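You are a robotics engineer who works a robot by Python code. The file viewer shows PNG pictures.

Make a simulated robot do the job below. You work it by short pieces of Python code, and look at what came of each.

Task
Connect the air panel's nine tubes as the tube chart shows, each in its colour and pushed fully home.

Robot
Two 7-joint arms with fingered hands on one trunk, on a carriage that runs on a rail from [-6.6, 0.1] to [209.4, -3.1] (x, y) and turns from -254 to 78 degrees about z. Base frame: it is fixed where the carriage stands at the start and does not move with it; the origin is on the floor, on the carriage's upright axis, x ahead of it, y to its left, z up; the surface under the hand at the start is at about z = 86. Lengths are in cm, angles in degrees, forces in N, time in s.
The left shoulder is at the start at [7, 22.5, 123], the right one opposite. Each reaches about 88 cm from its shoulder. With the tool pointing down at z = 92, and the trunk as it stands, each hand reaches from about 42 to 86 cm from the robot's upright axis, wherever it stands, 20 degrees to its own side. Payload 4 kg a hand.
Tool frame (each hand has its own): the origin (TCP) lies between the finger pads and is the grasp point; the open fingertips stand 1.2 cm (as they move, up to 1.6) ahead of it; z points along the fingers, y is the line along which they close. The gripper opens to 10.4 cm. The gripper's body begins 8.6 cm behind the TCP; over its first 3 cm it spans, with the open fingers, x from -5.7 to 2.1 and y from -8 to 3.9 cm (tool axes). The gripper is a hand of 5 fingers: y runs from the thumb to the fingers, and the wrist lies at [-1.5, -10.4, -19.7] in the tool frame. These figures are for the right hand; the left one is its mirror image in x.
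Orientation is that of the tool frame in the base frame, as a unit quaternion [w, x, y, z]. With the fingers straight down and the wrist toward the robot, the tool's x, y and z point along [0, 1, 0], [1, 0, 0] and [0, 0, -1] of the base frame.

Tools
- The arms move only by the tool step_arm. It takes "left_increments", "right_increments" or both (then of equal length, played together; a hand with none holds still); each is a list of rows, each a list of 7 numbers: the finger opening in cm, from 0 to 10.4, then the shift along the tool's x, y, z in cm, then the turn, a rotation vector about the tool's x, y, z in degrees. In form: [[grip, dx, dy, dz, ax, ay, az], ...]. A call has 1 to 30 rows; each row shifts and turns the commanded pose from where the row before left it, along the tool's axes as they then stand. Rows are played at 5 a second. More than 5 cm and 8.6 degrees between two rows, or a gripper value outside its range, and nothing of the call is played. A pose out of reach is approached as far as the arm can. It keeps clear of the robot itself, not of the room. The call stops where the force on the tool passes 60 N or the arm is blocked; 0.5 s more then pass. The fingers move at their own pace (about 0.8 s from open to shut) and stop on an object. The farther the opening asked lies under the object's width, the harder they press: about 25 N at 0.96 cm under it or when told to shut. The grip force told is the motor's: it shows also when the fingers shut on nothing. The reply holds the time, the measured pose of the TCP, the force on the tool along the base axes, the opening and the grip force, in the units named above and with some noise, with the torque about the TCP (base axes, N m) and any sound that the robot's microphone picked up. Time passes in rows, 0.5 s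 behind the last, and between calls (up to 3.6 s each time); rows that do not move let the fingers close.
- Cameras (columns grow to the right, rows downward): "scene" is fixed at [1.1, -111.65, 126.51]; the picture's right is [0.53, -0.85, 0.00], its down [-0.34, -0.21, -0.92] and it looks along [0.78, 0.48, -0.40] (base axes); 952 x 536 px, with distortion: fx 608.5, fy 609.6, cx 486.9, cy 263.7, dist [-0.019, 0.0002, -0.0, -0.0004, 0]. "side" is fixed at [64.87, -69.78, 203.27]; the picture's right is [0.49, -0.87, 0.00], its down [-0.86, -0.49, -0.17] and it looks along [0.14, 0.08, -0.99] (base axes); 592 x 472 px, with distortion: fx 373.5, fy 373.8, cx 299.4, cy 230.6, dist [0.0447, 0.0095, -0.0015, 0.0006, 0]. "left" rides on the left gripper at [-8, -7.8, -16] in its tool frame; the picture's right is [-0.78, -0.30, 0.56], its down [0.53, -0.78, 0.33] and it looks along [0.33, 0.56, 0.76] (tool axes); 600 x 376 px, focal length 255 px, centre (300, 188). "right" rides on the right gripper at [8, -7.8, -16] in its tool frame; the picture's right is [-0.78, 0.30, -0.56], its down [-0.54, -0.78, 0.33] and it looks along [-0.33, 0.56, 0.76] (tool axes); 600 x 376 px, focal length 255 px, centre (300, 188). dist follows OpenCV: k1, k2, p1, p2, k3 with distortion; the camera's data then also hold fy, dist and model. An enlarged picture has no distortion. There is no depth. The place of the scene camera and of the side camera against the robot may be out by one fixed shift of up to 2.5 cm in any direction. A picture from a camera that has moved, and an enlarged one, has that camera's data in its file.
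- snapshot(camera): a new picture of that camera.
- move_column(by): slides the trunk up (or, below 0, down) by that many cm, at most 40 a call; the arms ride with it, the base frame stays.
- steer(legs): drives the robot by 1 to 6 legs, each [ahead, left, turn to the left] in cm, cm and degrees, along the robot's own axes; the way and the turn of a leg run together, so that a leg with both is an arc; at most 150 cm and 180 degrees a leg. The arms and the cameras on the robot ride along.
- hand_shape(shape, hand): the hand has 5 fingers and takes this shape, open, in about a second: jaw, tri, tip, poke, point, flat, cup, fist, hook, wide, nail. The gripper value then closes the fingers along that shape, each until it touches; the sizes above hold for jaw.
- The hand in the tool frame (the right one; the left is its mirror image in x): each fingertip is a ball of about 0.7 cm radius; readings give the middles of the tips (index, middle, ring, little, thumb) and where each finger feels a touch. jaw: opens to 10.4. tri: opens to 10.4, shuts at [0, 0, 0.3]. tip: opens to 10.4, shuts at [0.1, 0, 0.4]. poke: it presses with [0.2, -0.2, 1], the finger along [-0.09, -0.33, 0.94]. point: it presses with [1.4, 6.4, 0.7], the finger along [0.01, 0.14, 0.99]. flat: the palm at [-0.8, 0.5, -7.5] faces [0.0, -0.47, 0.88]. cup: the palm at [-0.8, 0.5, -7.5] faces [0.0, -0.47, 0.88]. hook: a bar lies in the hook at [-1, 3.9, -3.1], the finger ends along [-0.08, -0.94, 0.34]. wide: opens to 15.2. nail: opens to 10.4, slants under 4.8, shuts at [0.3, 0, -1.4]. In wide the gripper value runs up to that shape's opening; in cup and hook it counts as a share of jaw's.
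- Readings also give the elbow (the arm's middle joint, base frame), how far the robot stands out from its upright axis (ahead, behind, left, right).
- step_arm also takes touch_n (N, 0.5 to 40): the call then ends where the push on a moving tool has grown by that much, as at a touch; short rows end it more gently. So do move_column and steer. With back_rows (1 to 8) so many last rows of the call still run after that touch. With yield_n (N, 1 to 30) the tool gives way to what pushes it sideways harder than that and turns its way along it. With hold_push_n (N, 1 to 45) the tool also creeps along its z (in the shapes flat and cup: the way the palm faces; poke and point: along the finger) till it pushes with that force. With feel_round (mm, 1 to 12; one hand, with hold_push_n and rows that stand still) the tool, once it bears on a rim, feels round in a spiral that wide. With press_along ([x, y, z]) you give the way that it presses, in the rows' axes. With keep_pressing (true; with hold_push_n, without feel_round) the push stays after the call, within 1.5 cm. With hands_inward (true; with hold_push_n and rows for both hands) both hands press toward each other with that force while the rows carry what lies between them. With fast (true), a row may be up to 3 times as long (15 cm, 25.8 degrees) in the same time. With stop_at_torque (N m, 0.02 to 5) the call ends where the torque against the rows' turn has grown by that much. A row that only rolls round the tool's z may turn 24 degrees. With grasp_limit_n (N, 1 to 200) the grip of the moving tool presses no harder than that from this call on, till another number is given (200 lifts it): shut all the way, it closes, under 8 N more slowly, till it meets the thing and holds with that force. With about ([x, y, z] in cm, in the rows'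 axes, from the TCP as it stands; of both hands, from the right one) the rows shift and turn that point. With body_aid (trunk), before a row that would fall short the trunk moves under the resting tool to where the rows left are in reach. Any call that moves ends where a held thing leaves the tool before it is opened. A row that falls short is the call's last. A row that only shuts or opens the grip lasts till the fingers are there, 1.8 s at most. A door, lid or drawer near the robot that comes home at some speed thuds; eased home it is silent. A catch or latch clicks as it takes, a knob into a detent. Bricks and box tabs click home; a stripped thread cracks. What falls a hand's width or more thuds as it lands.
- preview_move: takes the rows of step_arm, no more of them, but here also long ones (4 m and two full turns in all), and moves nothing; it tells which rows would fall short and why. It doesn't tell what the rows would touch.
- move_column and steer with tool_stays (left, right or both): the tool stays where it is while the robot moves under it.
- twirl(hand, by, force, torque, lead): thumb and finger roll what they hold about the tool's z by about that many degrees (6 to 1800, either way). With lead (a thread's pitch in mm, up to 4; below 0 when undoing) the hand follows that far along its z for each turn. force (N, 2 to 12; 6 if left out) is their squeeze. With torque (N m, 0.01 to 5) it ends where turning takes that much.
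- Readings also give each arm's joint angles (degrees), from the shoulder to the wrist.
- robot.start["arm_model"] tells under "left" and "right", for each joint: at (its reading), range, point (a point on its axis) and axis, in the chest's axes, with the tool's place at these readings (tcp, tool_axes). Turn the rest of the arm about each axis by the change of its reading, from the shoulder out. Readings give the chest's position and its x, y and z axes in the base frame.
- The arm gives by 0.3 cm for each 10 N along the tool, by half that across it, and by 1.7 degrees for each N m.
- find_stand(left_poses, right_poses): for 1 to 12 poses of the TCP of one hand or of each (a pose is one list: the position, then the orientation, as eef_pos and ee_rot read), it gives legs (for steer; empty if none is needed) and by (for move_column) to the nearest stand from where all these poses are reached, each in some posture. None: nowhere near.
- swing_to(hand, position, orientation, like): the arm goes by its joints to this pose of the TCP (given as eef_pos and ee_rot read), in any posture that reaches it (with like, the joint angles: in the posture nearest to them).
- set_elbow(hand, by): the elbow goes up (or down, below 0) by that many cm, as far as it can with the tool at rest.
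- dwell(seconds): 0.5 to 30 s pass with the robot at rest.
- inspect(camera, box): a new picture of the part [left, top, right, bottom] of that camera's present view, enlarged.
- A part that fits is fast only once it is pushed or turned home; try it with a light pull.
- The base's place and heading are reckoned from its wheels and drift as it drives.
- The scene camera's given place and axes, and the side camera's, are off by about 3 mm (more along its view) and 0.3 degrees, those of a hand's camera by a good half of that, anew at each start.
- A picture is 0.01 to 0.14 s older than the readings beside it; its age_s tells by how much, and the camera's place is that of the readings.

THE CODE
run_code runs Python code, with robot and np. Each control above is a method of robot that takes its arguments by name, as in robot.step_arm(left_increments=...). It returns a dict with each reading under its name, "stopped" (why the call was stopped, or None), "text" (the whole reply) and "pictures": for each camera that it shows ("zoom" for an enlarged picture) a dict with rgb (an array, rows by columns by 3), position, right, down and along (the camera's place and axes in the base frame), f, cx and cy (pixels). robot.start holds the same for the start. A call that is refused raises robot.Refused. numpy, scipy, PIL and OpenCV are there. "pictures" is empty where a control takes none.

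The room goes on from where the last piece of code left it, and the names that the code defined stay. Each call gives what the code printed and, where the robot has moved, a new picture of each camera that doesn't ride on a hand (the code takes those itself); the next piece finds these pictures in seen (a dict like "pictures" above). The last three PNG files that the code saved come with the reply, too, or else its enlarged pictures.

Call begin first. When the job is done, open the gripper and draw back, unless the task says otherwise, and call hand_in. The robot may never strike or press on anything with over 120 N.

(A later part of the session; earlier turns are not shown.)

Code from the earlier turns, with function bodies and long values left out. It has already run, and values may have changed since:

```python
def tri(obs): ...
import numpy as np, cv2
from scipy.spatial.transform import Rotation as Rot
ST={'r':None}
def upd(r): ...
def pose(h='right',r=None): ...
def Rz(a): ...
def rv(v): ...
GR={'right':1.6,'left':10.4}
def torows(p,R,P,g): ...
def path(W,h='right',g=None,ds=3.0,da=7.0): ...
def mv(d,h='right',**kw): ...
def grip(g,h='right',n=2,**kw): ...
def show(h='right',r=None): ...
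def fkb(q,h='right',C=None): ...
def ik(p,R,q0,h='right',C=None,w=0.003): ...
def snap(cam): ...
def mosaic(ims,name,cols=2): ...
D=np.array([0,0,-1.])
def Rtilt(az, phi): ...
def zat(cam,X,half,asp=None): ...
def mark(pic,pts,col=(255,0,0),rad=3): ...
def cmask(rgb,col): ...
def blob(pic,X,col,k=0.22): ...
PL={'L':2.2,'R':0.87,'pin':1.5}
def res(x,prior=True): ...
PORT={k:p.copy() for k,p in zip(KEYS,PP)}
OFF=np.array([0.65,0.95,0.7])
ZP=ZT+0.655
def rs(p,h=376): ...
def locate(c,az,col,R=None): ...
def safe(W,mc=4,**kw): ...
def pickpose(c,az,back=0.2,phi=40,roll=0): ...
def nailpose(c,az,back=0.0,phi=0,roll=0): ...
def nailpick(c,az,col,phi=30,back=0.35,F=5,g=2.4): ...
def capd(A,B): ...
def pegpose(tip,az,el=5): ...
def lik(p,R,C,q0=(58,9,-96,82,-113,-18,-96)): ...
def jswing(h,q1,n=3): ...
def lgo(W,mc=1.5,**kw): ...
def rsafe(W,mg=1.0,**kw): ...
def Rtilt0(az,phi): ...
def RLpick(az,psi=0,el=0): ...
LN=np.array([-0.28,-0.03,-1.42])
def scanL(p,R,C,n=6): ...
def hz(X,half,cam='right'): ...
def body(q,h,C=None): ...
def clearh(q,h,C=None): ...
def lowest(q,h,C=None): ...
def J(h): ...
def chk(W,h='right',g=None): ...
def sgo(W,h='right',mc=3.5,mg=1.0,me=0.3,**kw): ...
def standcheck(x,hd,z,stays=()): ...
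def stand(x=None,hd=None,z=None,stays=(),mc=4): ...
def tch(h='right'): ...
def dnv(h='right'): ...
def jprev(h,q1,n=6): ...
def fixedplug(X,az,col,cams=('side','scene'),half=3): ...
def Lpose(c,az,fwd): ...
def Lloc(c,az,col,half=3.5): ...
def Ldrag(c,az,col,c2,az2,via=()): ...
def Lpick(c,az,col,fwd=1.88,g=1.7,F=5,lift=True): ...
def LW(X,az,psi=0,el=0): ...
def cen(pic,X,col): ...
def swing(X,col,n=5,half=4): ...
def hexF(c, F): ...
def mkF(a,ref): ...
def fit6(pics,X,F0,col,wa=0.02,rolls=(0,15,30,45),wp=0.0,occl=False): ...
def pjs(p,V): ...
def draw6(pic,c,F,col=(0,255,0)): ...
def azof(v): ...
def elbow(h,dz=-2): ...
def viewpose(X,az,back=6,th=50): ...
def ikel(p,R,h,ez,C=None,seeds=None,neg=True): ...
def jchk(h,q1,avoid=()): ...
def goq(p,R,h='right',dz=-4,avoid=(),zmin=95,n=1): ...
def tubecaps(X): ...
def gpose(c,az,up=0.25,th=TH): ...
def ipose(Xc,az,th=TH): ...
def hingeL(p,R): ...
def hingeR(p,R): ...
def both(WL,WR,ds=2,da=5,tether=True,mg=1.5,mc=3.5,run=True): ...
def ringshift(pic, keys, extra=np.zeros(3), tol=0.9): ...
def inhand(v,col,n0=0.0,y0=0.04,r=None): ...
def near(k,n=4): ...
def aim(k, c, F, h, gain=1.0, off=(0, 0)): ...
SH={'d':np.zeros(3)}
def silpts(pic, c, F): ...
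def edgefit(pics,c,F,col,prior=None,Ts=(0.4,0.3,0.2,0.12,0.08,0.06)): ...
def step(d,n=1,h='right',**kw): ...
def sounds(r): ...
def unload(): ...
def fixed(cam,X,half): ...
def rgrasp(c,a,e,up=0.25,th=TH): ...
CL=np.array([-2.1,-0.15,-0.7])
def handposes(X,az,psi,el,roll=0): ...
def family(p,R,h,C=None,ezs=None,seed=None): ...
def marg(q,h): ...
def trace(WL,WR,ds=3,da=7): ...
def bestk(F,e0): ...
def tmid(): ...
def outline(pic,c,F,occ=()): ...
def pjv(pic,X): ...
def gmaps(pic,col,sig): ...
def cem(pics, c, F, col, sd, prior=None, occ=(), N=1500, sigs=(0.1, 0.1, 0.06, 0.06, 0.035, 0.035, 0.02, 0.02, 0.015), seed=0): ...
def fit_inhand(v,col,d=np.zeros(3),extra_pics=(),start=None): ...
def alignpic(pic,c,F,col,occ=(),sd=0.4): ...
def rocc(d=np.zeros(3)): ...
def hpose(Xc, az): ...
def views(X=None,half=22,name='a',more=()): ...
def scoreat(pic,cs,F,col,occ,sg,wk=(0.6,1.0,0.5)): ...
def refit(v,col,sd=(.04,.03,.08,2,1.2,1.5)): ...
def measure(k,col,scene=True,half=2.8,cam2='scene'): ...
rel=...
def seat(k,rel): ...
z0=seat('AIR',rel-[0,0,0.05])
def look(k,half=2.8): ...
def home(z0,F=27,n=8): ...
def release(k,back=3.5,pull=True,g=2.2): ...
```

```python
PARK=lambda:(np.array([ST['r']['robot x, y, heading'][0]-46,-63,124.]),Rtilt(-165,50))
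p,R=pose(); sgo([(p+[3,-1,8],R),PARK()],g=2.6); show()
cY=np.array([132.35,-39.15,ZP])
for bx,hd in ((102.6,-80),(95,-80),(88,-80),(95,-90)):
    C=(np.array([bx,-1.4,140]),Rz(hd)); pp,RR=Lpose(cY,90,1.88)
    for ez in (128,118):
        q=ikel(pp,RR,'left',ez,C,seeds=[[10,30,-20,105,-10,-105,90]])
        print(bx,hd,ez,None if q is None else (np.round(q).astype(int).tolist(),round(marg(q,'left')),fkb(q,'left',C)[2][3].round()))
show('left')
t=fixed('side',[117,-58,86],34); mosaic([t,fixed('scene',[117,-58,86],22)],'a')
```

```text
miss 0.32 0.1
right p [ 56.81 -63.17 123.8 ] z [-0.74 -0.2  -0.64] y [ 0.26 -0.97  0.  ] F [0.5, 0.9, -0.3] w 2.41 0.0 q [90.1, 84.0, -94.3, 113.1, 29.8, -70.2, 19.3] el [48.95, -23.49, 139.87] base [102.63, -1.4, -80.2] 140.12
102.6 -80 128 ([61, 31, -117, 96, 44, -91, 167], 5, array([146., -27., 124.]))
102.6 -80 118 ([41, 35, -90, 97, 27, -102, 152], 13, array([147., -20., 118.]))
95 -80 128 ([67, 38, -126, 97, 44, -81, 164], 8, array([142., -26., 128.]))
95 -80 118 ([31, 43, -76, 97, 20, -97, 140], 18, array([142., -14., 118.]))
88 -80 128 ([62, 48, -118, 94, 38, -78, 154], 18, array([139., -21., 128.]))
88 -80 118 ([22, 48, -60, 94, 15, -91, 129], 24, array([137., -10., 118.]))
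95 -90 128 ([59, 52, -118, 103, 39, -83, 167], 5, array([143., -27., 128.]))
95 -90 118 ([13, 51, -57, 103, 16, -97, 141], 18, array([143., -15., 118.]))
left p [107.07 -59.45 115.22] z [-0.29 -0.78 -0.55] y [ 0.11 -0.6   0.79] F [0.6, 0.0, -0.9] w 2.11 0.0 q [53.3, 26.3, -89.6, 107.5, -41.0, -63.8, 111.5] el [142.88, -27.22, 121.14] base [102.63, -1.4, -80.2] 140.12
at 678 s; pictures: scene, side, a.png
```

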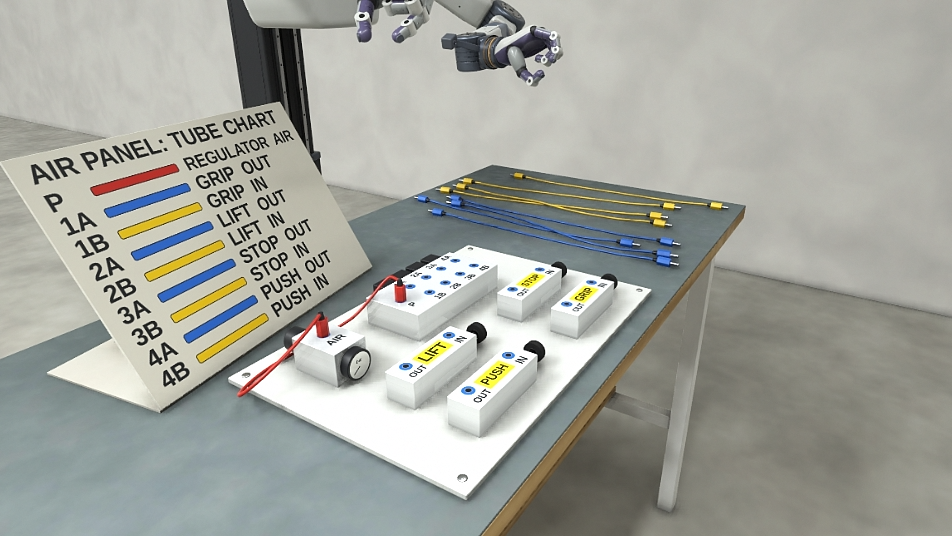

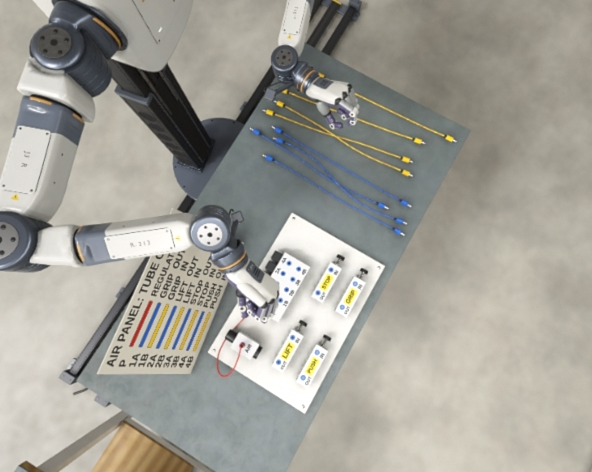

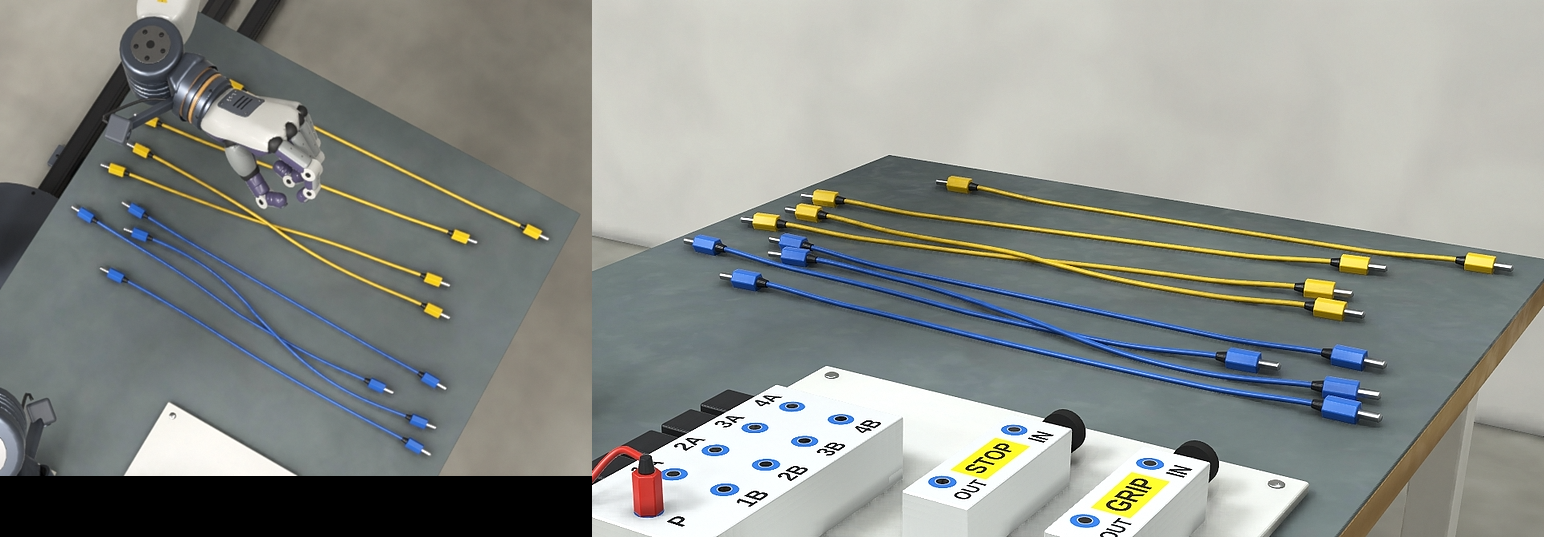

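```python
print(stand(88,-80,140))
def prepick(c,az):
    p,R=pose('left'); bx=ST['r']['robot x, y, heading'][0]
    return [(np.array([bx+22,-56,112.]),RLpick(20,20)),(np.array([c[0]-2,c[1]-6,103.]),RLpick(az-25)),(np.array([c[0],c[1]+2,95.]),RLpick(az))]
W=prepick(cY,90); trace(W,[None]*3); print(chk(W+[Lpose(cY,90,1.88)],'left'))
```

```text
{'chart': np.float64(20.5), 'err': 0, 'gap': np.float64(27.6), 'low': np.float64(111.8)}
0 gap 28.2 ((4, 4), 1) 7 chart 20.7 err 0.0 |q6| 70 jm 27 L [62, 37, -82, 116, 9, -88, 87] R [90, 84, -94, 113, 30, -70, 19]
1 gap 33.0 ((0, 0), 1) 9 chart 20.7 err 0.0 |q6| 70 jm 20 L [49, 58, -71, 112, 30, -94, 108] R [90, 84, -94, 113, 30, -70, 19]
2 gap 33.0 ((0, 0), 1) 4 chart 20.7 err 0.0 |q6| 70 jm 16 L [38, 58, -71, 109, 29, -99, 133] R [90, 84, -94, 113, 30, -70, 19]
{'chart': 21.6, 'err': 0.0, 'gap': 28.2, 'low': 91.3, 'jm': 16.1, 'q': [33, 51, -75, 94, 22, -88, 136], 'pv': 'every row is in reach'}
at 680 s; pictures: scene, side
```

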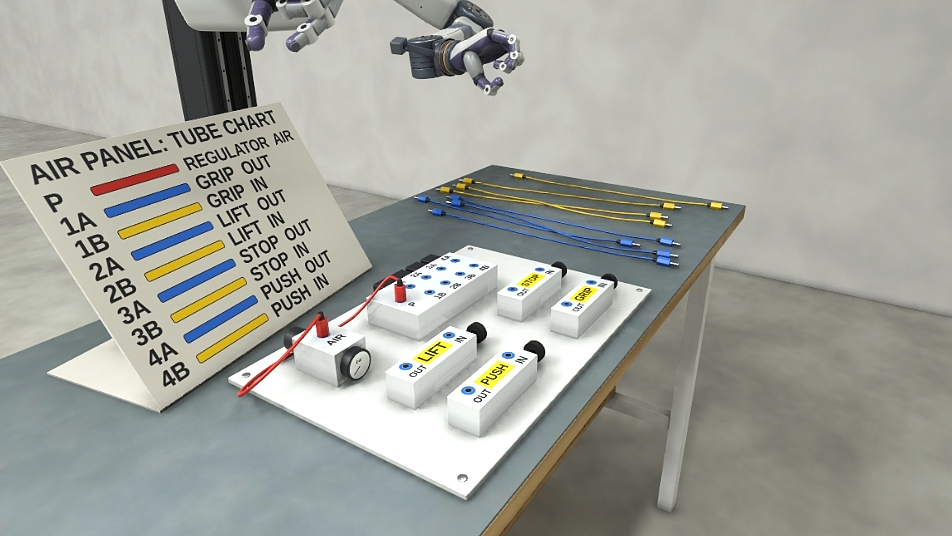

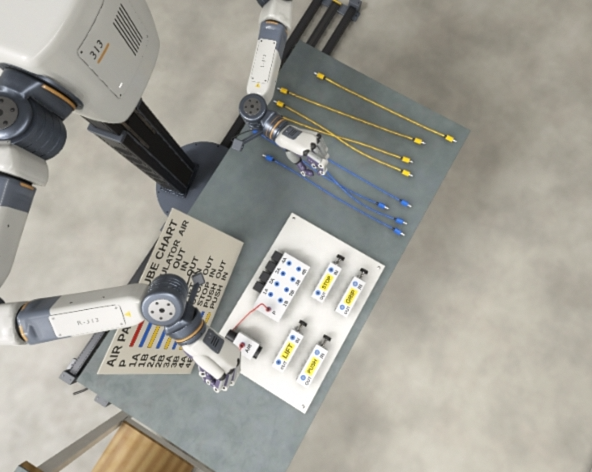

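```python
sgo(W,'left',g=1.7); show('left')
c,az,v=Lloc(cY,90,'y'); mosaic([v,snap('left')],'a'); print(LN)
```

```text
miss 0.41 0.4
left p [131.98 -37.02  95.11] z [ 0.01 -0.   -1.  ] y [1.   0.   0.01] F [-0.3, -0.7, 0.6] w 1.72 0.0 q [36.7, 58.2, -70.4, 109.3, 28.1, -99.5, 133.3] el [140.07, -11.52, 124.65] base [87.54, -1.28, -80.3] 139.98
located [132.34 -39.71  86.6 ] 91.4 0.011
[-0.28 -0.03 -1.42]
at 685 s; pictures: scene, side, a.png
```

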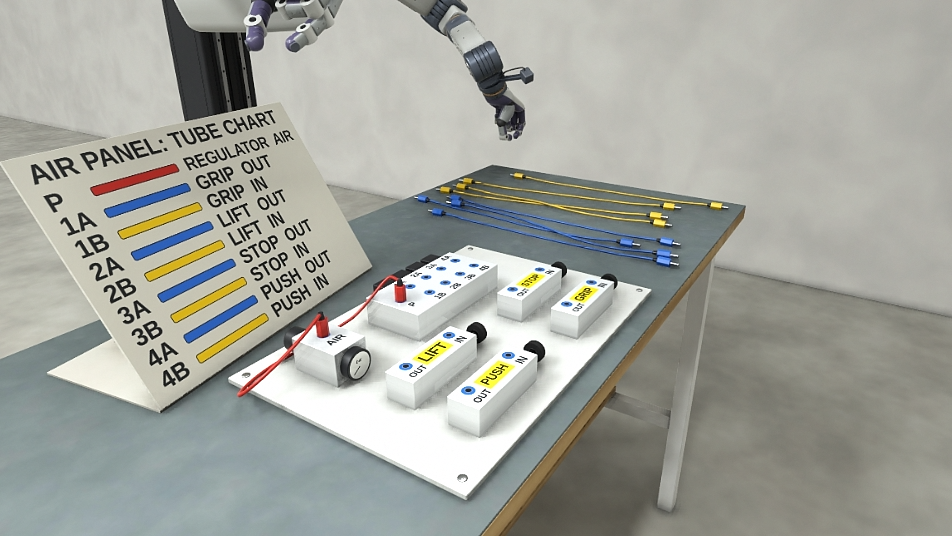

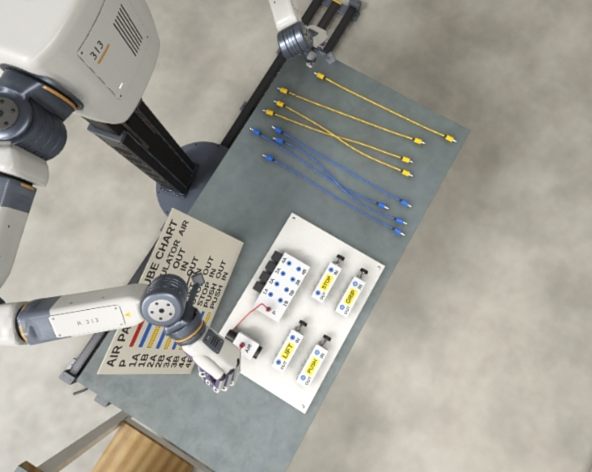

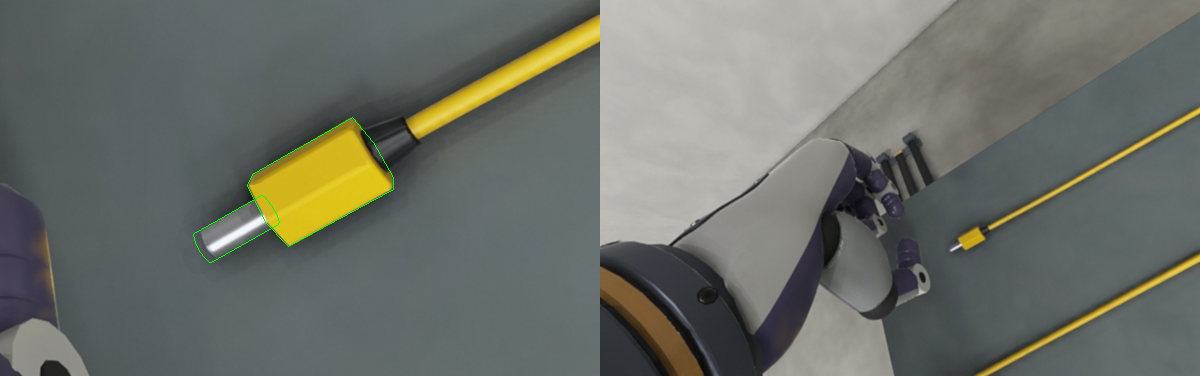

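```python
v1=Lpick(c,az,'y'); p,R=pose('left'); X=p+R@CL
mosaic([v1,hz(X,2.8,'left'),rs(fixed('scene',X,4))],'a')
```

```text
located [132.46 -39.52  86.6 ] 91.7 0.01
STOPPED: stopped in row 6 (left hand): the force on the tool changed by as much as was asked; the commanded pose now lies on the row's line, as far along as the tool got
dz 0.01
   l touch [[-0.65, 1.21, -0.73], None]  tips [-0.36, 1.5, -1.43] [-0.23, -1.57, -1.55] w 1.67 0.0 F [0.27, -0.35, 2.33]
   l touch [[-0.54, 0.44, -1.25], [-0.44, -0.49, -1.43]]  tips [-0.43, 0.59, -1.5] [-0.27, -1.18, -1.62] w 0.4 5.0 F [0.54, -0.06, 2.13]
   l touch [[-0.37, 0.07, -1.43], [-0.33, -0.47, -1.39]]  tips [-0.34, 0.58, -1.35] [-0.19, -1.06, -1.62] w 0.31 4.9 F [-0.3, 0.4, 0.0]
at 693 s; pictures: scene, side, a.png
```

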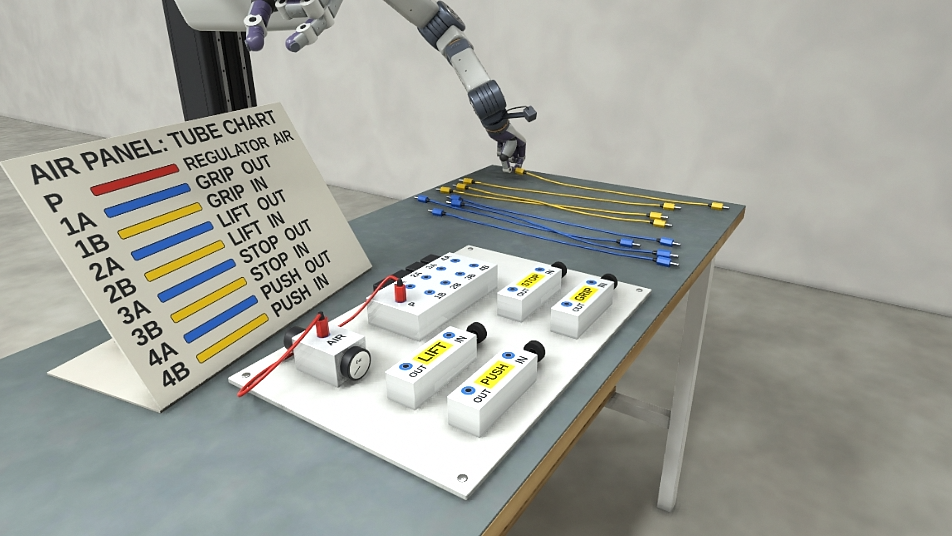

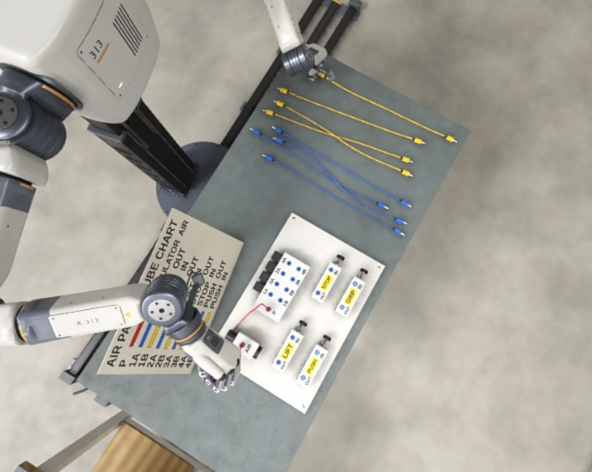

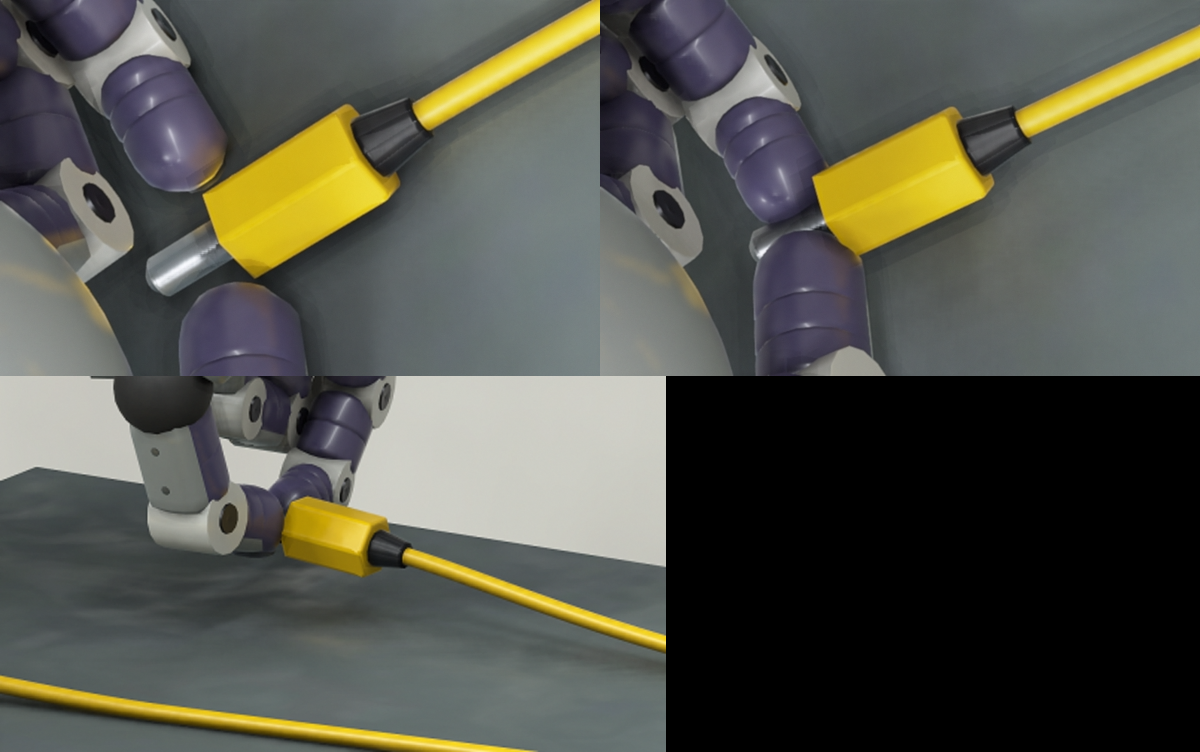

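```python
grip(0,'left',grasp_limit_n=10); tch('left'); grip(0,'left',grasp_limit_n=15); tch('left')
W=[LW([132.5,-40,95],88),LW([133,-46,106],50,12),LW([133,-53,120],20,35,10),LW([133,-58,130],5,45,20)]
trace(W,[None]*4); sgo(W,'left',ds=1.2,da=4); tch('left'); show('left')
print(stand(103,-80,140,stays=('left',))); tch('left')
views([125,-62,105],28)
```

```text
l touch [[-0.39, 0.11, -1.35], [-0.29, -0.45, -1.41]]  tips [-0.52, 0.54, -1.41] [-0.29, -0.95, -1.56] w 0.12 10.0 F [-0.19, -0.28, -0.14]
   l touch [[-0.4, 0.09, -1.26], [-0.31, -0.51, -1.45]]  tips [-0.52, 0.54, -1.41] [-0.22, -0.98, -1.62] w 0.01 14.7 F [-0.05, -0.16, -0.19]
0 gap 33.0 ((0, 0), 1) 3 chart 20.6 err 0.0 |q6| 70 jm 19 L [37, 55, -70, 103, 27, -96, 129] R [90, 84, -94, 113, 30, -70, 19]
1 gap 33.0 ((0, 0), 1) 6 chart 20.6 err 0.0 |q6| 70 jm 20 L [48, 65, -74, 116, 15, -83, 100] R [90, 84, -94, 113, 30, -70, 19]
2 gap 33.0 ((0, 0), 1) 6 chart 20.6 err 0.0 |q6| 70 jm 23 L [57, 73, -73, 121, 1, -60, 78] R [90, 84, -94, 113, 30, -70, 19]
3 gap 33.0 ((0, 0), 1) 4 chart 20.6 err 0.0 |q6| 70 jm 24 L [67, 75, -71, 114, 5, -37, 60] R [90, 84, -94, 113, 30, -70, 19]
   l touch [[-0.38, -0.01, -1.14], [-0.45, -0.49, -1.16]]  tips [-0.52, 0.54, -1.41] [-0.44, -0.91, -1.52] w 0.01 14.6 F [0.2, 0.0, 0.4]
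left p [133.72 -59.03 129.52] z [ 0.3  -0.68 -0.66] y [-0.17 -0.72  0.67] F [0.2, 0.0, 0.4] w 0.01 14.6 q [65.8, 74.8, -69.8, 114.0, 5.0, -36.6, 60.7] el [144.51, -8.69, 136.49] base [87.54, -1.28, -80.3] 140.25
{'chart': np.float64(20.5), 'err': np.float64(0.0), 'gap': np.float64(33.0), 'low': np.float64(123.6)}
   l touch [[-0.28, -0.09, -1.03], [-0.39, -0.36, -1.11]]  tips [-0.4, 0.54, -1.47] [-0.38, -0.89, -1.52] w 0.01 11.6 F [-0.7, -0.7, -0.2]
at 709 s; pictures: scene, side, a.png
```

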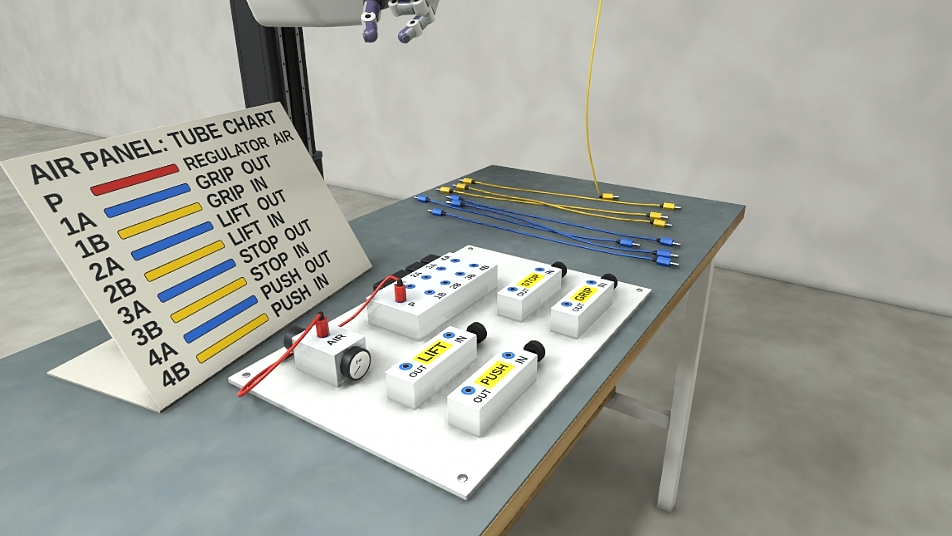

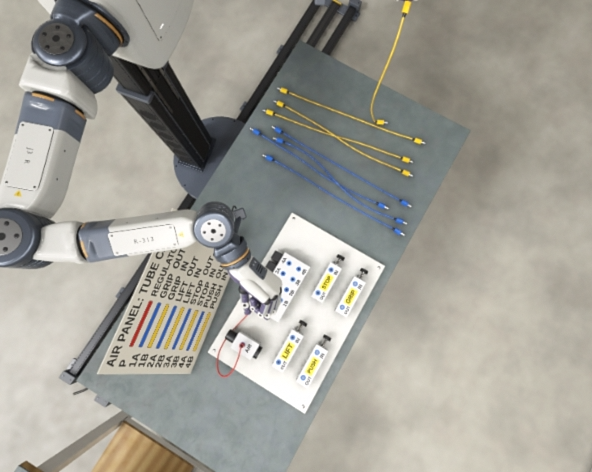

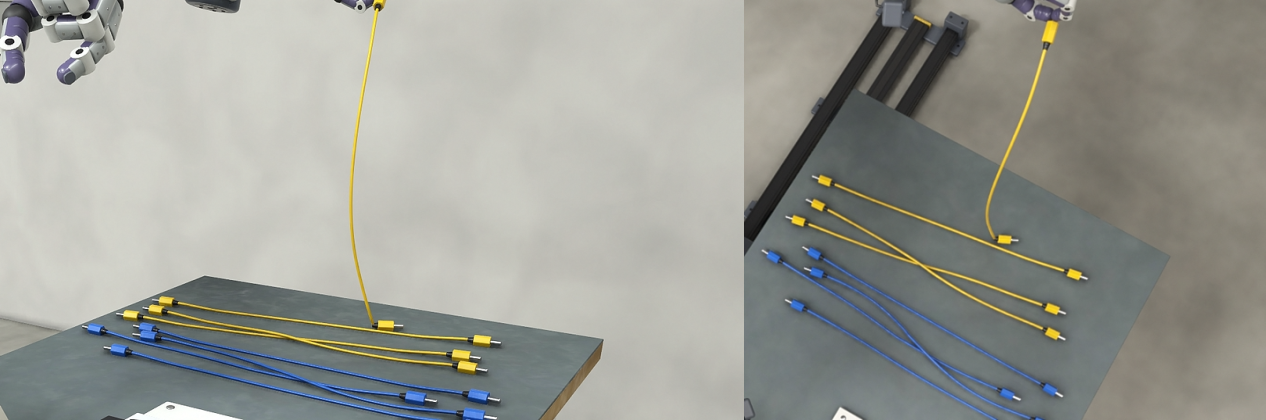

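```python
src='''
def smooth(h,T,n=30,check=True):
    p0,R0=pose(h); p1,R1=T; w=Rot.from_matrix(R0.T@R1).as_rotvec(degrees=True)
    if check:
        o=chk([T],h)
        if o['chart']<3.5 or o['err']>0.3 or o['gap']<1.5 or 'every row' not in o['pv']: print('NOT SAFE',o); raise RuntimeError('unsafe')
    t=np.arange(1,n+1)/n; s=10*t**3-15*t**4+6*t**5
    rows=torows(p0,R0,[(p0+(p1-p0)*x,R0@rv(w*x)) for x in s],GR[h])
    return upd(robot.step_arm(**{h+'_increments':rows}))
def findplug(pic,col,X,half):
    # biggest plug-like blob near X
    b=blob(pic,X,col); return None if b is None else b[0].mean(0)
'''
open('lib7.py','a').write(src); exec(src)
p,R=pose('left'); l0=hz(p+R@CL,2.8,'left')
smooth('left',LW([131,-62,146],0,45,22)); tch('left'); a1=fixed('scene',[128,-62,100],12)
smooth('left',LW([92.5,-64.5,148],-10,45,25)); tch('left'); show('left')
p,R=pose('left'); print(hingeL(p,R))
s=swing([89,-64,100],'y',n=6,half=8)
mosaic([l0,hz(p+R@CL,2.8,'left'),rs(a1),rs(s)],'a')
```

```text
l touch [[-0.32, 0.07, -0.95], [-0.37, -0.53, -1.09]]  tips [-0.4, 0.54, -1.47] [-0.38, -0.89, -1.52] w 0.01 15.4 F [-0.1, 0.4, -0.3]
   l touch [[-0.19, 0.02, -0.91], [-0.32, -0.46, -1.16]]  tips [-0.4, 0.54, -1.47] [-0.38, -0.89, -1.52] w 0.01 14.5 F [0.0, -1.1, -0.5]
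left p [ 92.82 -65.37 147.09] z [ 0.17 -0.75 -0.64] y [-0.42 -0.64  0.64] F [0.0, -1.1, -0.5] w 0.01 14.5 q [109.4, -6.2, -87.3, 82.5, 27.4, -73.3, 59.3] el [126.33, -36.62, 151.23] base [103.48, -1.89, -80.3] 140.13
[ 89.12 -63.97 145.73]
swing [1.1  0.51]
at 728 s; pictures: scene, side, a.png
```

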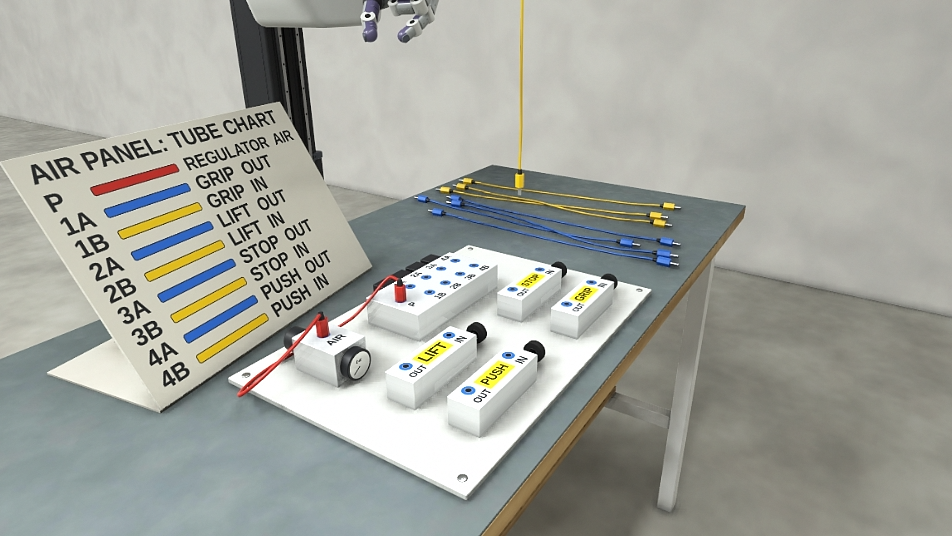

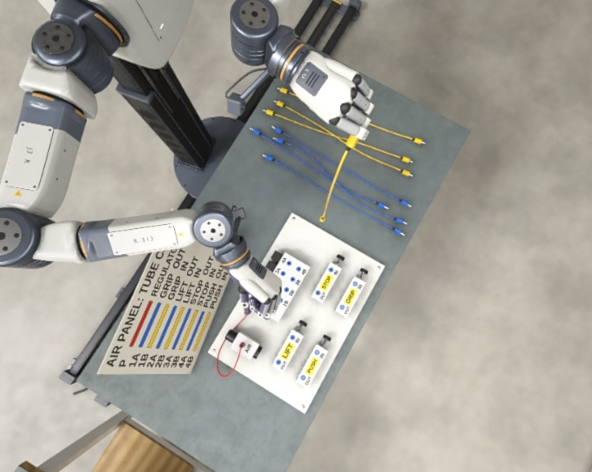

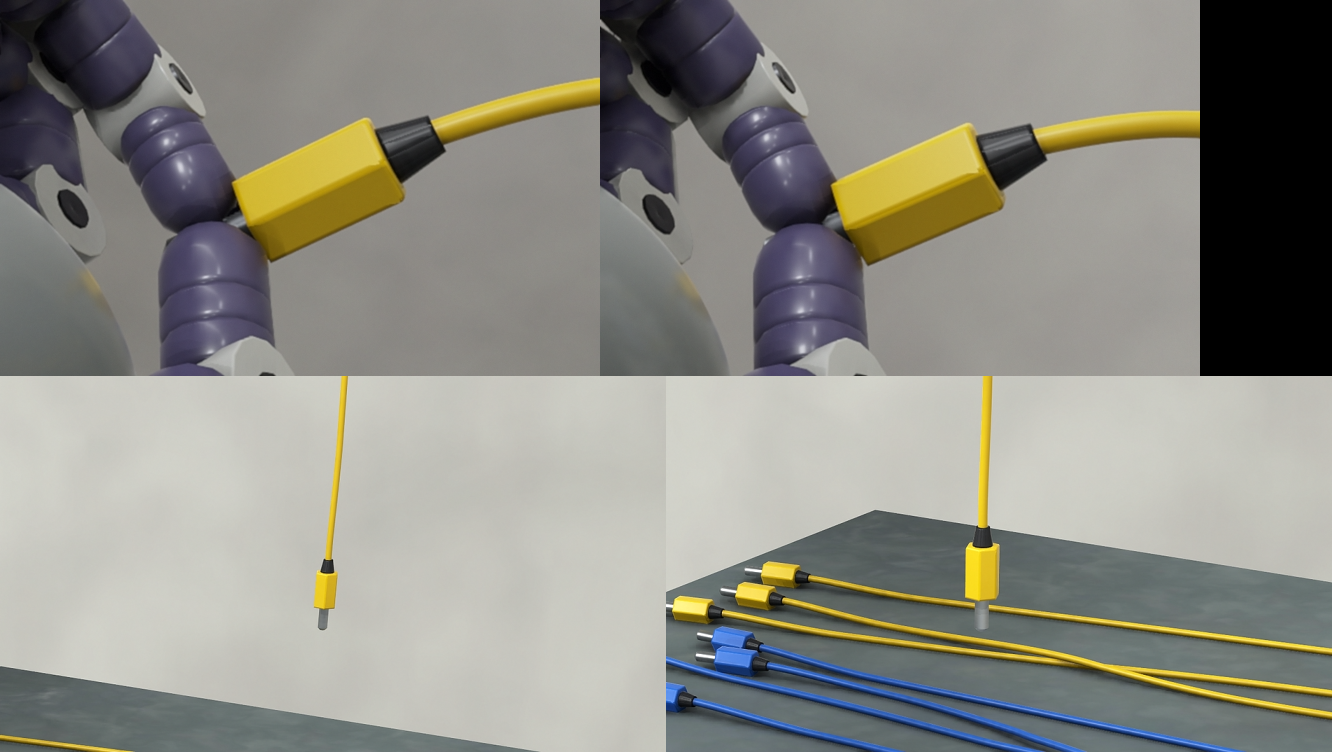

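```python
src='''
def blobs(pic,col,s):
    m=cmask(pic['rgb'],col); m=cv2.morphologyEx(m,cv2.MORPH_CLOSE,np.ones((3,3),np.uint8)); n=max(3,int(0.75*s)|1)
    mo=cv2.morphologyEx(m,cv2.MORPH_OPEN,cv2.getStructuringElement(cv2.MORPH_ELLIPSE,(n,n))); N,lab,st,ce=cv2.connectedComponentsWithStats(mo)
    return [ce[i] for i in range(1,N) if st[i,4]>0.7*s*s]
def hangloc(X,col,half=7):
    P=[fixed(c_,X,half) for c_ in ('scene','side')]; B=[blobs(p,col,p['f']/((np.array(X)-p['position'])@p['along'])) for p in P]; best=None
    for a in B[0]:
        for b in B[1]:
            Y,e=tri([(P[0],*a),(P[1],*b)]); sc=max(e)+0.1*np.linalg.norm(Y-X)
            if Y[2]>88 and (best is None or sc<best[0]): best=(sc,Y,max(e))
    return (None,P) if best is None else (best[1],P)
'''
open('lib7.py','a').write(src); exec(src)
for i in range(6):
    upd(robot.dwell(seconds=0.5 if i%2 else 0.6)); Y,P_=hangloc([86,-64,102],'y'); print(ST['r']['time'] if 'time' in ST['r'] else '',Y)
mosaic([rs(x) for x in P_],'a')
```

```text
728.2 [ 86.52 -64.28 100.21]
728.8 [ 86.52 -64.29 100.21]
729.4 [ 86.51 -64.29 100.21]
729.9 [ 86.52 -64.29 100.21]
730.5 [ 86.52 -64.28 100.21]
731.0 [ 86.52 -64.29 100.21]
at 731 s; pictures: scene, side, a.png
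```

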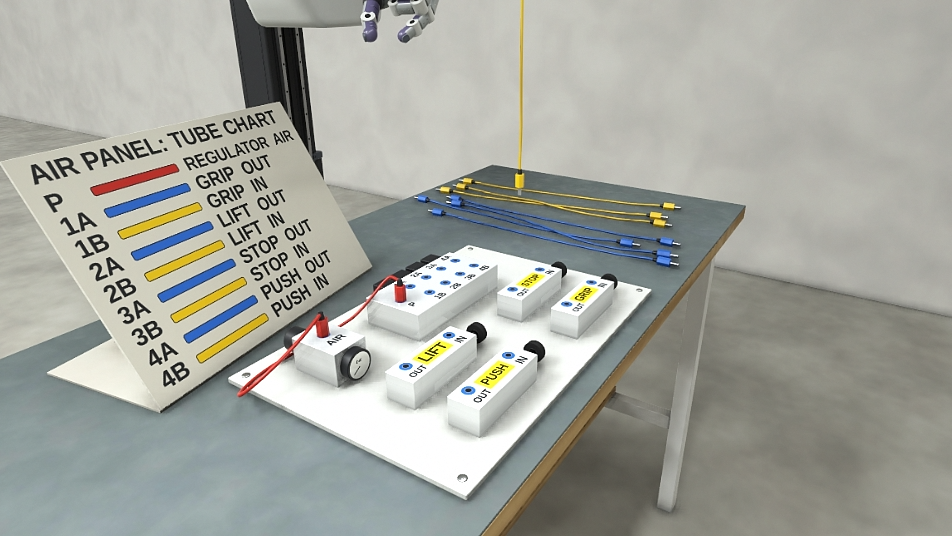

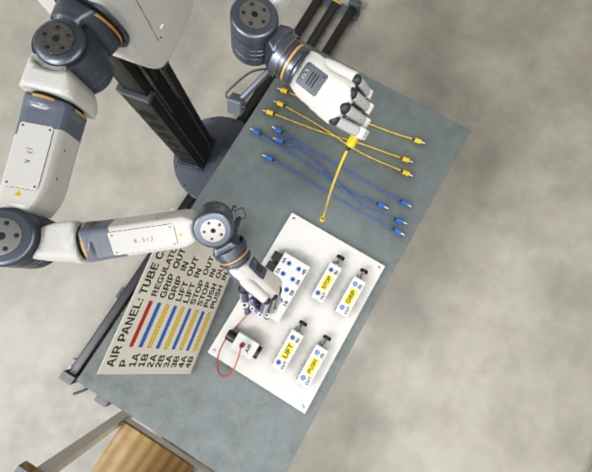

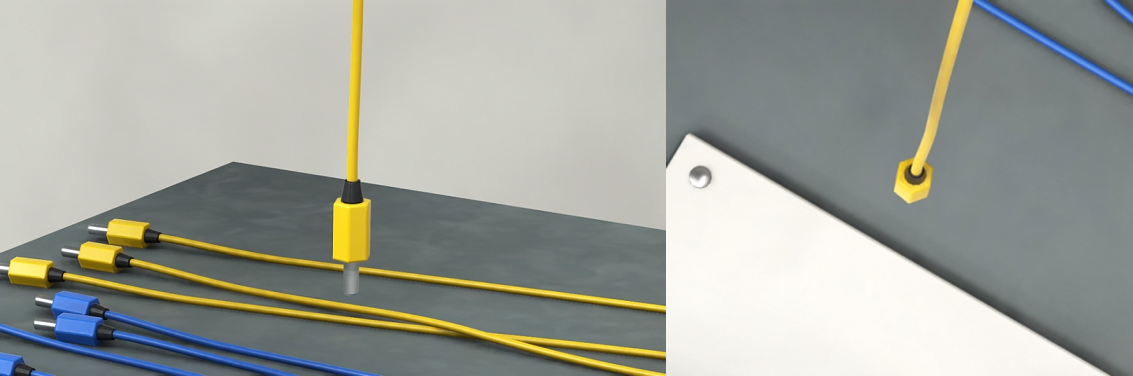

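```python
src='''
def cornerz(F,lo=-160,hi=-100):
    a=azof(F[:,0]); c=[((a+60*k+180)%360)-180 for k in range(6)]; return min(c,key=lambda x:abs(x-(lo+hi)/2))
def clearto(W,caps,h='right'):
    rows,P=path(W,h); q=J(h); m=99
    for p,R in P:
        q,e=ik(p,R,q,h); m=min(m,capd(body(q,h)+[(p,p,2.4),(p+R@[-2,3.5,-4],p+R@[-2,3.5,-4],3.2)],caps)[0])
    return round(m,1)
def tubecaps(X): return [(X+[0,0,a],X+[0,0,a+8],0.5) for a in (-2.5,5.5,13.5,21.5,29.5,37.5)]
'''
open('lib7.py','a').write(src); exec(src)
X=Y; P_=[fixed('scene',X,2.8),fixed('side',X,3.5)]
c,F,e,o=fit6(P_,X,mkF(D,np.array([1.,0,0])),'y'); az=cornerz(F); print(c,F[:,2],az,e,o)
W=[(X+[-14,10,14],Rtilt(-150,50)),viewpose(X,az,12),viewpose(X,az,6.5)]
trace([None]*3,W); print(clearto(W,tubecaps(X)), chk(W+[gpose(X,az)]))
mosaic([rs(draw6(x,c,F)) for x in P_],'a')
```

```text
[ 86.73 -64.23 100.24] [ 0.19  0.06 -0.98] -102.68717333814112 0.06211570102092511 [(42, np.float64(0.0629)), (13, np.float64(0.0929)), (42, np.float64(0.0629)), (42, np.float64(0.0629))]
0 gap 11.6 ((4, 1), 2) 7 chart 13.4 err 0.0 |q6| 71 jm 9 L [109, -6, -87, 83, 27, -73, 59] R [78, 78, -105, 135, 8, -79, 39]
1 gap 15.8 ((4, 1), 1) 7 chart 10.2 err 0.0 |q6| 41 jm 8 L [109, -6, -87, 83, 27, -73, 59] R [75, 69, -111, 129, -7, -41, 26]
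2 gap 19.8 ((4, 1), 1) 2 chart 9.1 err 0.0 |q6| 34 jm 17 L [109, -6, -87, 83, 27, -73, 59] R [72, 66, -110, 118, -11, -34, 30]
2.6 {'chart': 8.8, 'err': 0.0, 'gap': 11.6, 'low': 104.1, 'jm': 8.1, 'q': [66, 60, -106, 103, -17, -25, 37], 'pv': 'every row is in reach'}
at 731 s; pictures: scene, side, a.png
```

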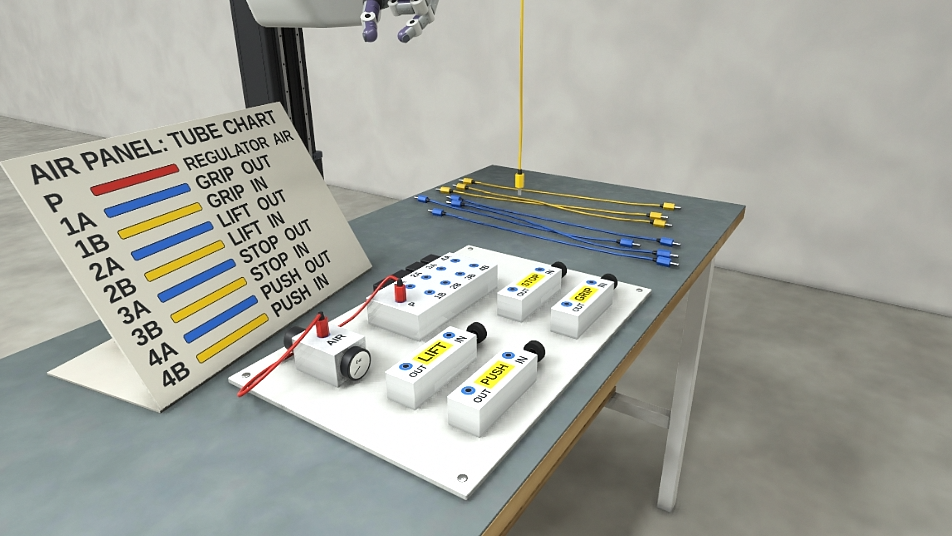

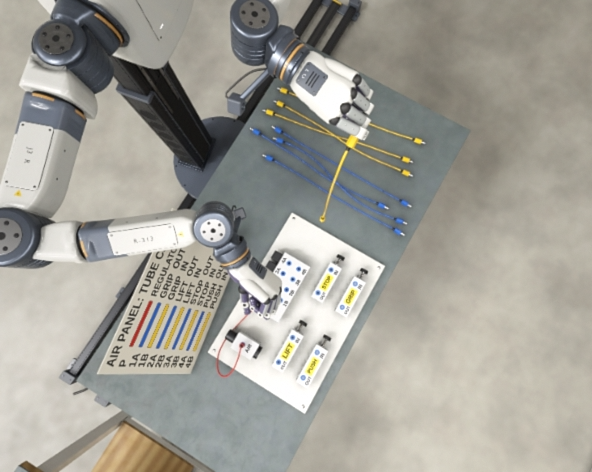

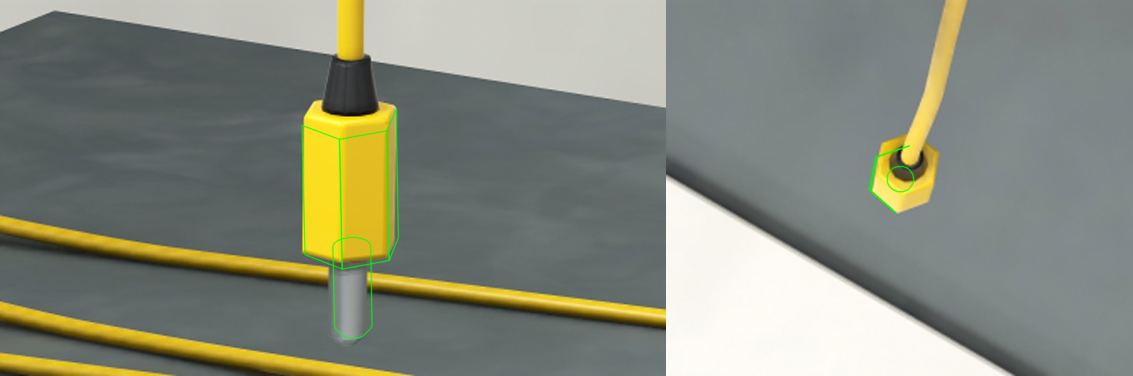

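```python
az=-160
W=[(X+[-12,12,15],Rtilt(-150,50)),(X+[2,11,11],Rtilt(-145,50)),viewpose(X,az,11),viewpose(X,az,6.5)]
trace([None]*4,W); cl=clearto(W,tubecaps(X)); print(cl)
if cl>1.5:
    sgo(W,g=2.6,ds=2.5); upd(robot.dwell(seconds=0.5)); show()
    v=hz(X,2.8); c,F,e,o=fit6([v],X,mkF(D,np.array([1.,0,0])),'y'); az=cornerz(F,-175,-115); print(c,F[:,2],az,e,o)
    mosaic([draw6(v,c,F),rs(draw6(fixed('scene',X,2.8),c,F))],'a')
```

```text
0 gap 10.8 ((4, 1), 3) 8 chart 14.2 err 0.0 |q6| 71 jm 4 L [109, -6, -87, 83, 27, -73, 59] R [78, 76, -104, 140, 9, -85, 40]
1 gap 14.7 ((4, 1), 1) 5 chart 13.8 err 0.0 |q6| 89 jm 5 L [109, -6, -87, 83, 27, -73, 59] R [73, 47, -104, 131, 8, -99, 46]
2 gap 13.4 ((4, 0), 4) 4 chart 14.7 err 0.0 |q6| 99 jm 12 L [109, -6, -87, 83, 27, -73, 59] R [70, 27, -98, 101, 15, -103, 49]
3 gap 14.2 ((4, 0), 1) 2 chart 13.7 err 0.0 |q6| 97 jm 15 L [109, -6, -87, 83, 27, -73, 59] R [69, 31, -99, 100, 13, -97, 50]
2.6
right p [ 91.72 -62.27 105.15] z [-0.72 -0.26 -0.64] y [ 0.34 -0.94  0.  ] F [-0.07, -0.01, 0.02] w 2.41 0.1 q [67.9, 31.1, -99.1, 99.9, 12.1, -97.1, 50.4] el [71.62, -42.25, 128.73] base [103.48, -1.89, -80.3] 140.33
[ 85.88 -64.49 100.09] [ 0.   -0.01 -1.  ] -159.7396017160238 0.00876577767833906 [(40, np.float64(0.0016)), (40, np.float64(0.0016)), (40, np.float64(0.0016)), (40, np.float64(0.0016))]
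at 736 s; pictures: scene, side, a.png
```

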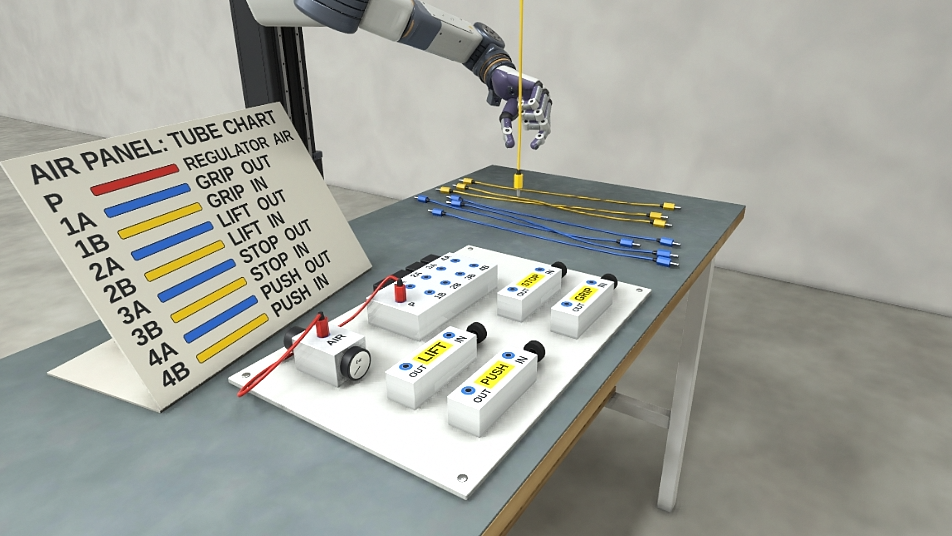

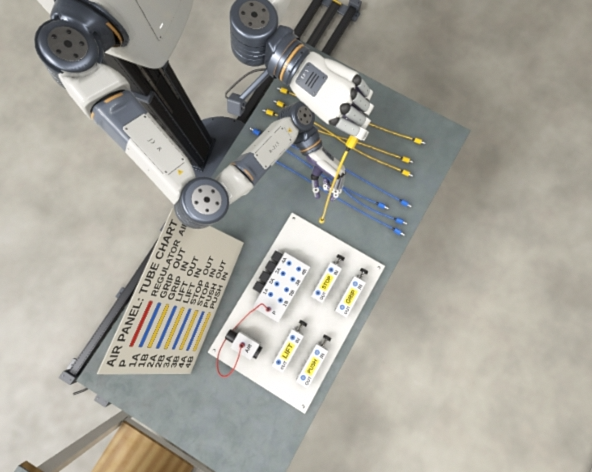

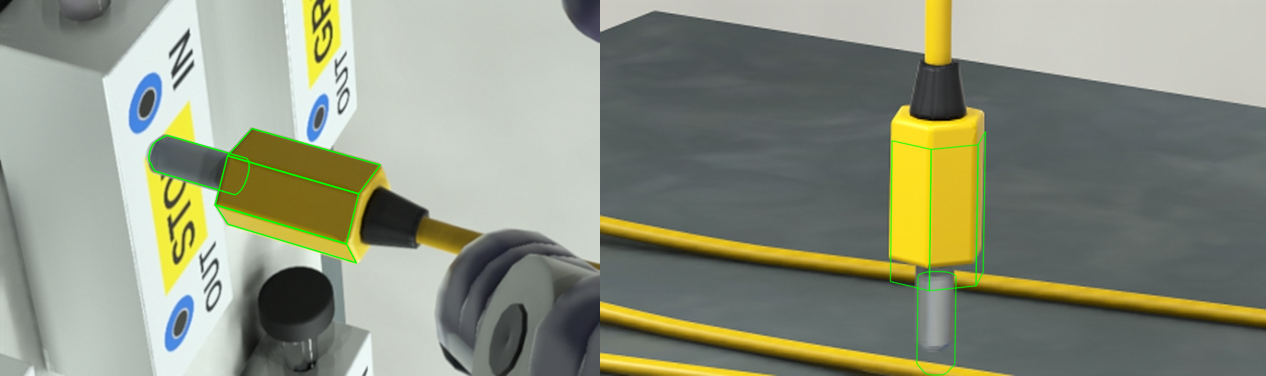

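```python
def tie(keys=('SI','SO','GO','GI','4B','4A','3B')):
    cen_=np.mean([PORT[k] for k in keys[:3]],0); w=hz(cen_-SH['d'],9); q,used=ringshift(w,list(keys),np.zeros(3),tol=1.2)
    s=zat('scene',cen_-OFF,9); qs,us=ringshift(s,list(keys),OFF)
    print('tie',used,q and q['shift'],us,qs and qs['shift']); return q,qs
q,qs=tie(); d=q['shift']; SH['s']=qs['shift']
v=hz(X,2.8); s=fixed('scene',X,2.8); s['position']=s['position']-d
c2,F2,e,o=fit6([v,s],c,F,'y',rolls=(0,)); print(c2,F2[:,2],cornerz(F2,-175,-115),e)
mosaic([draw6(v,c2,F2),rs(draw6(s,c2,F2)),mark(q,[PORT[k] for k in PORT]),rs(mark(qs,[PORT[k] for k in PORT]))],'a')
```

```text
tie ['SI', 'SO', 'GO', 'GI'] [ 0.15 -0.03 -0.05] ['SI', 'SO', 'GO', 'GI', '4B', '4A', '3B'] [0.32 0.94 0.8 ]
[ 86.2  -64.22 100.25] [ 0.02  0.01 -1.  ] -158.95978406128302 0.041519318747830346
at 736 s; pictures: a.png
```

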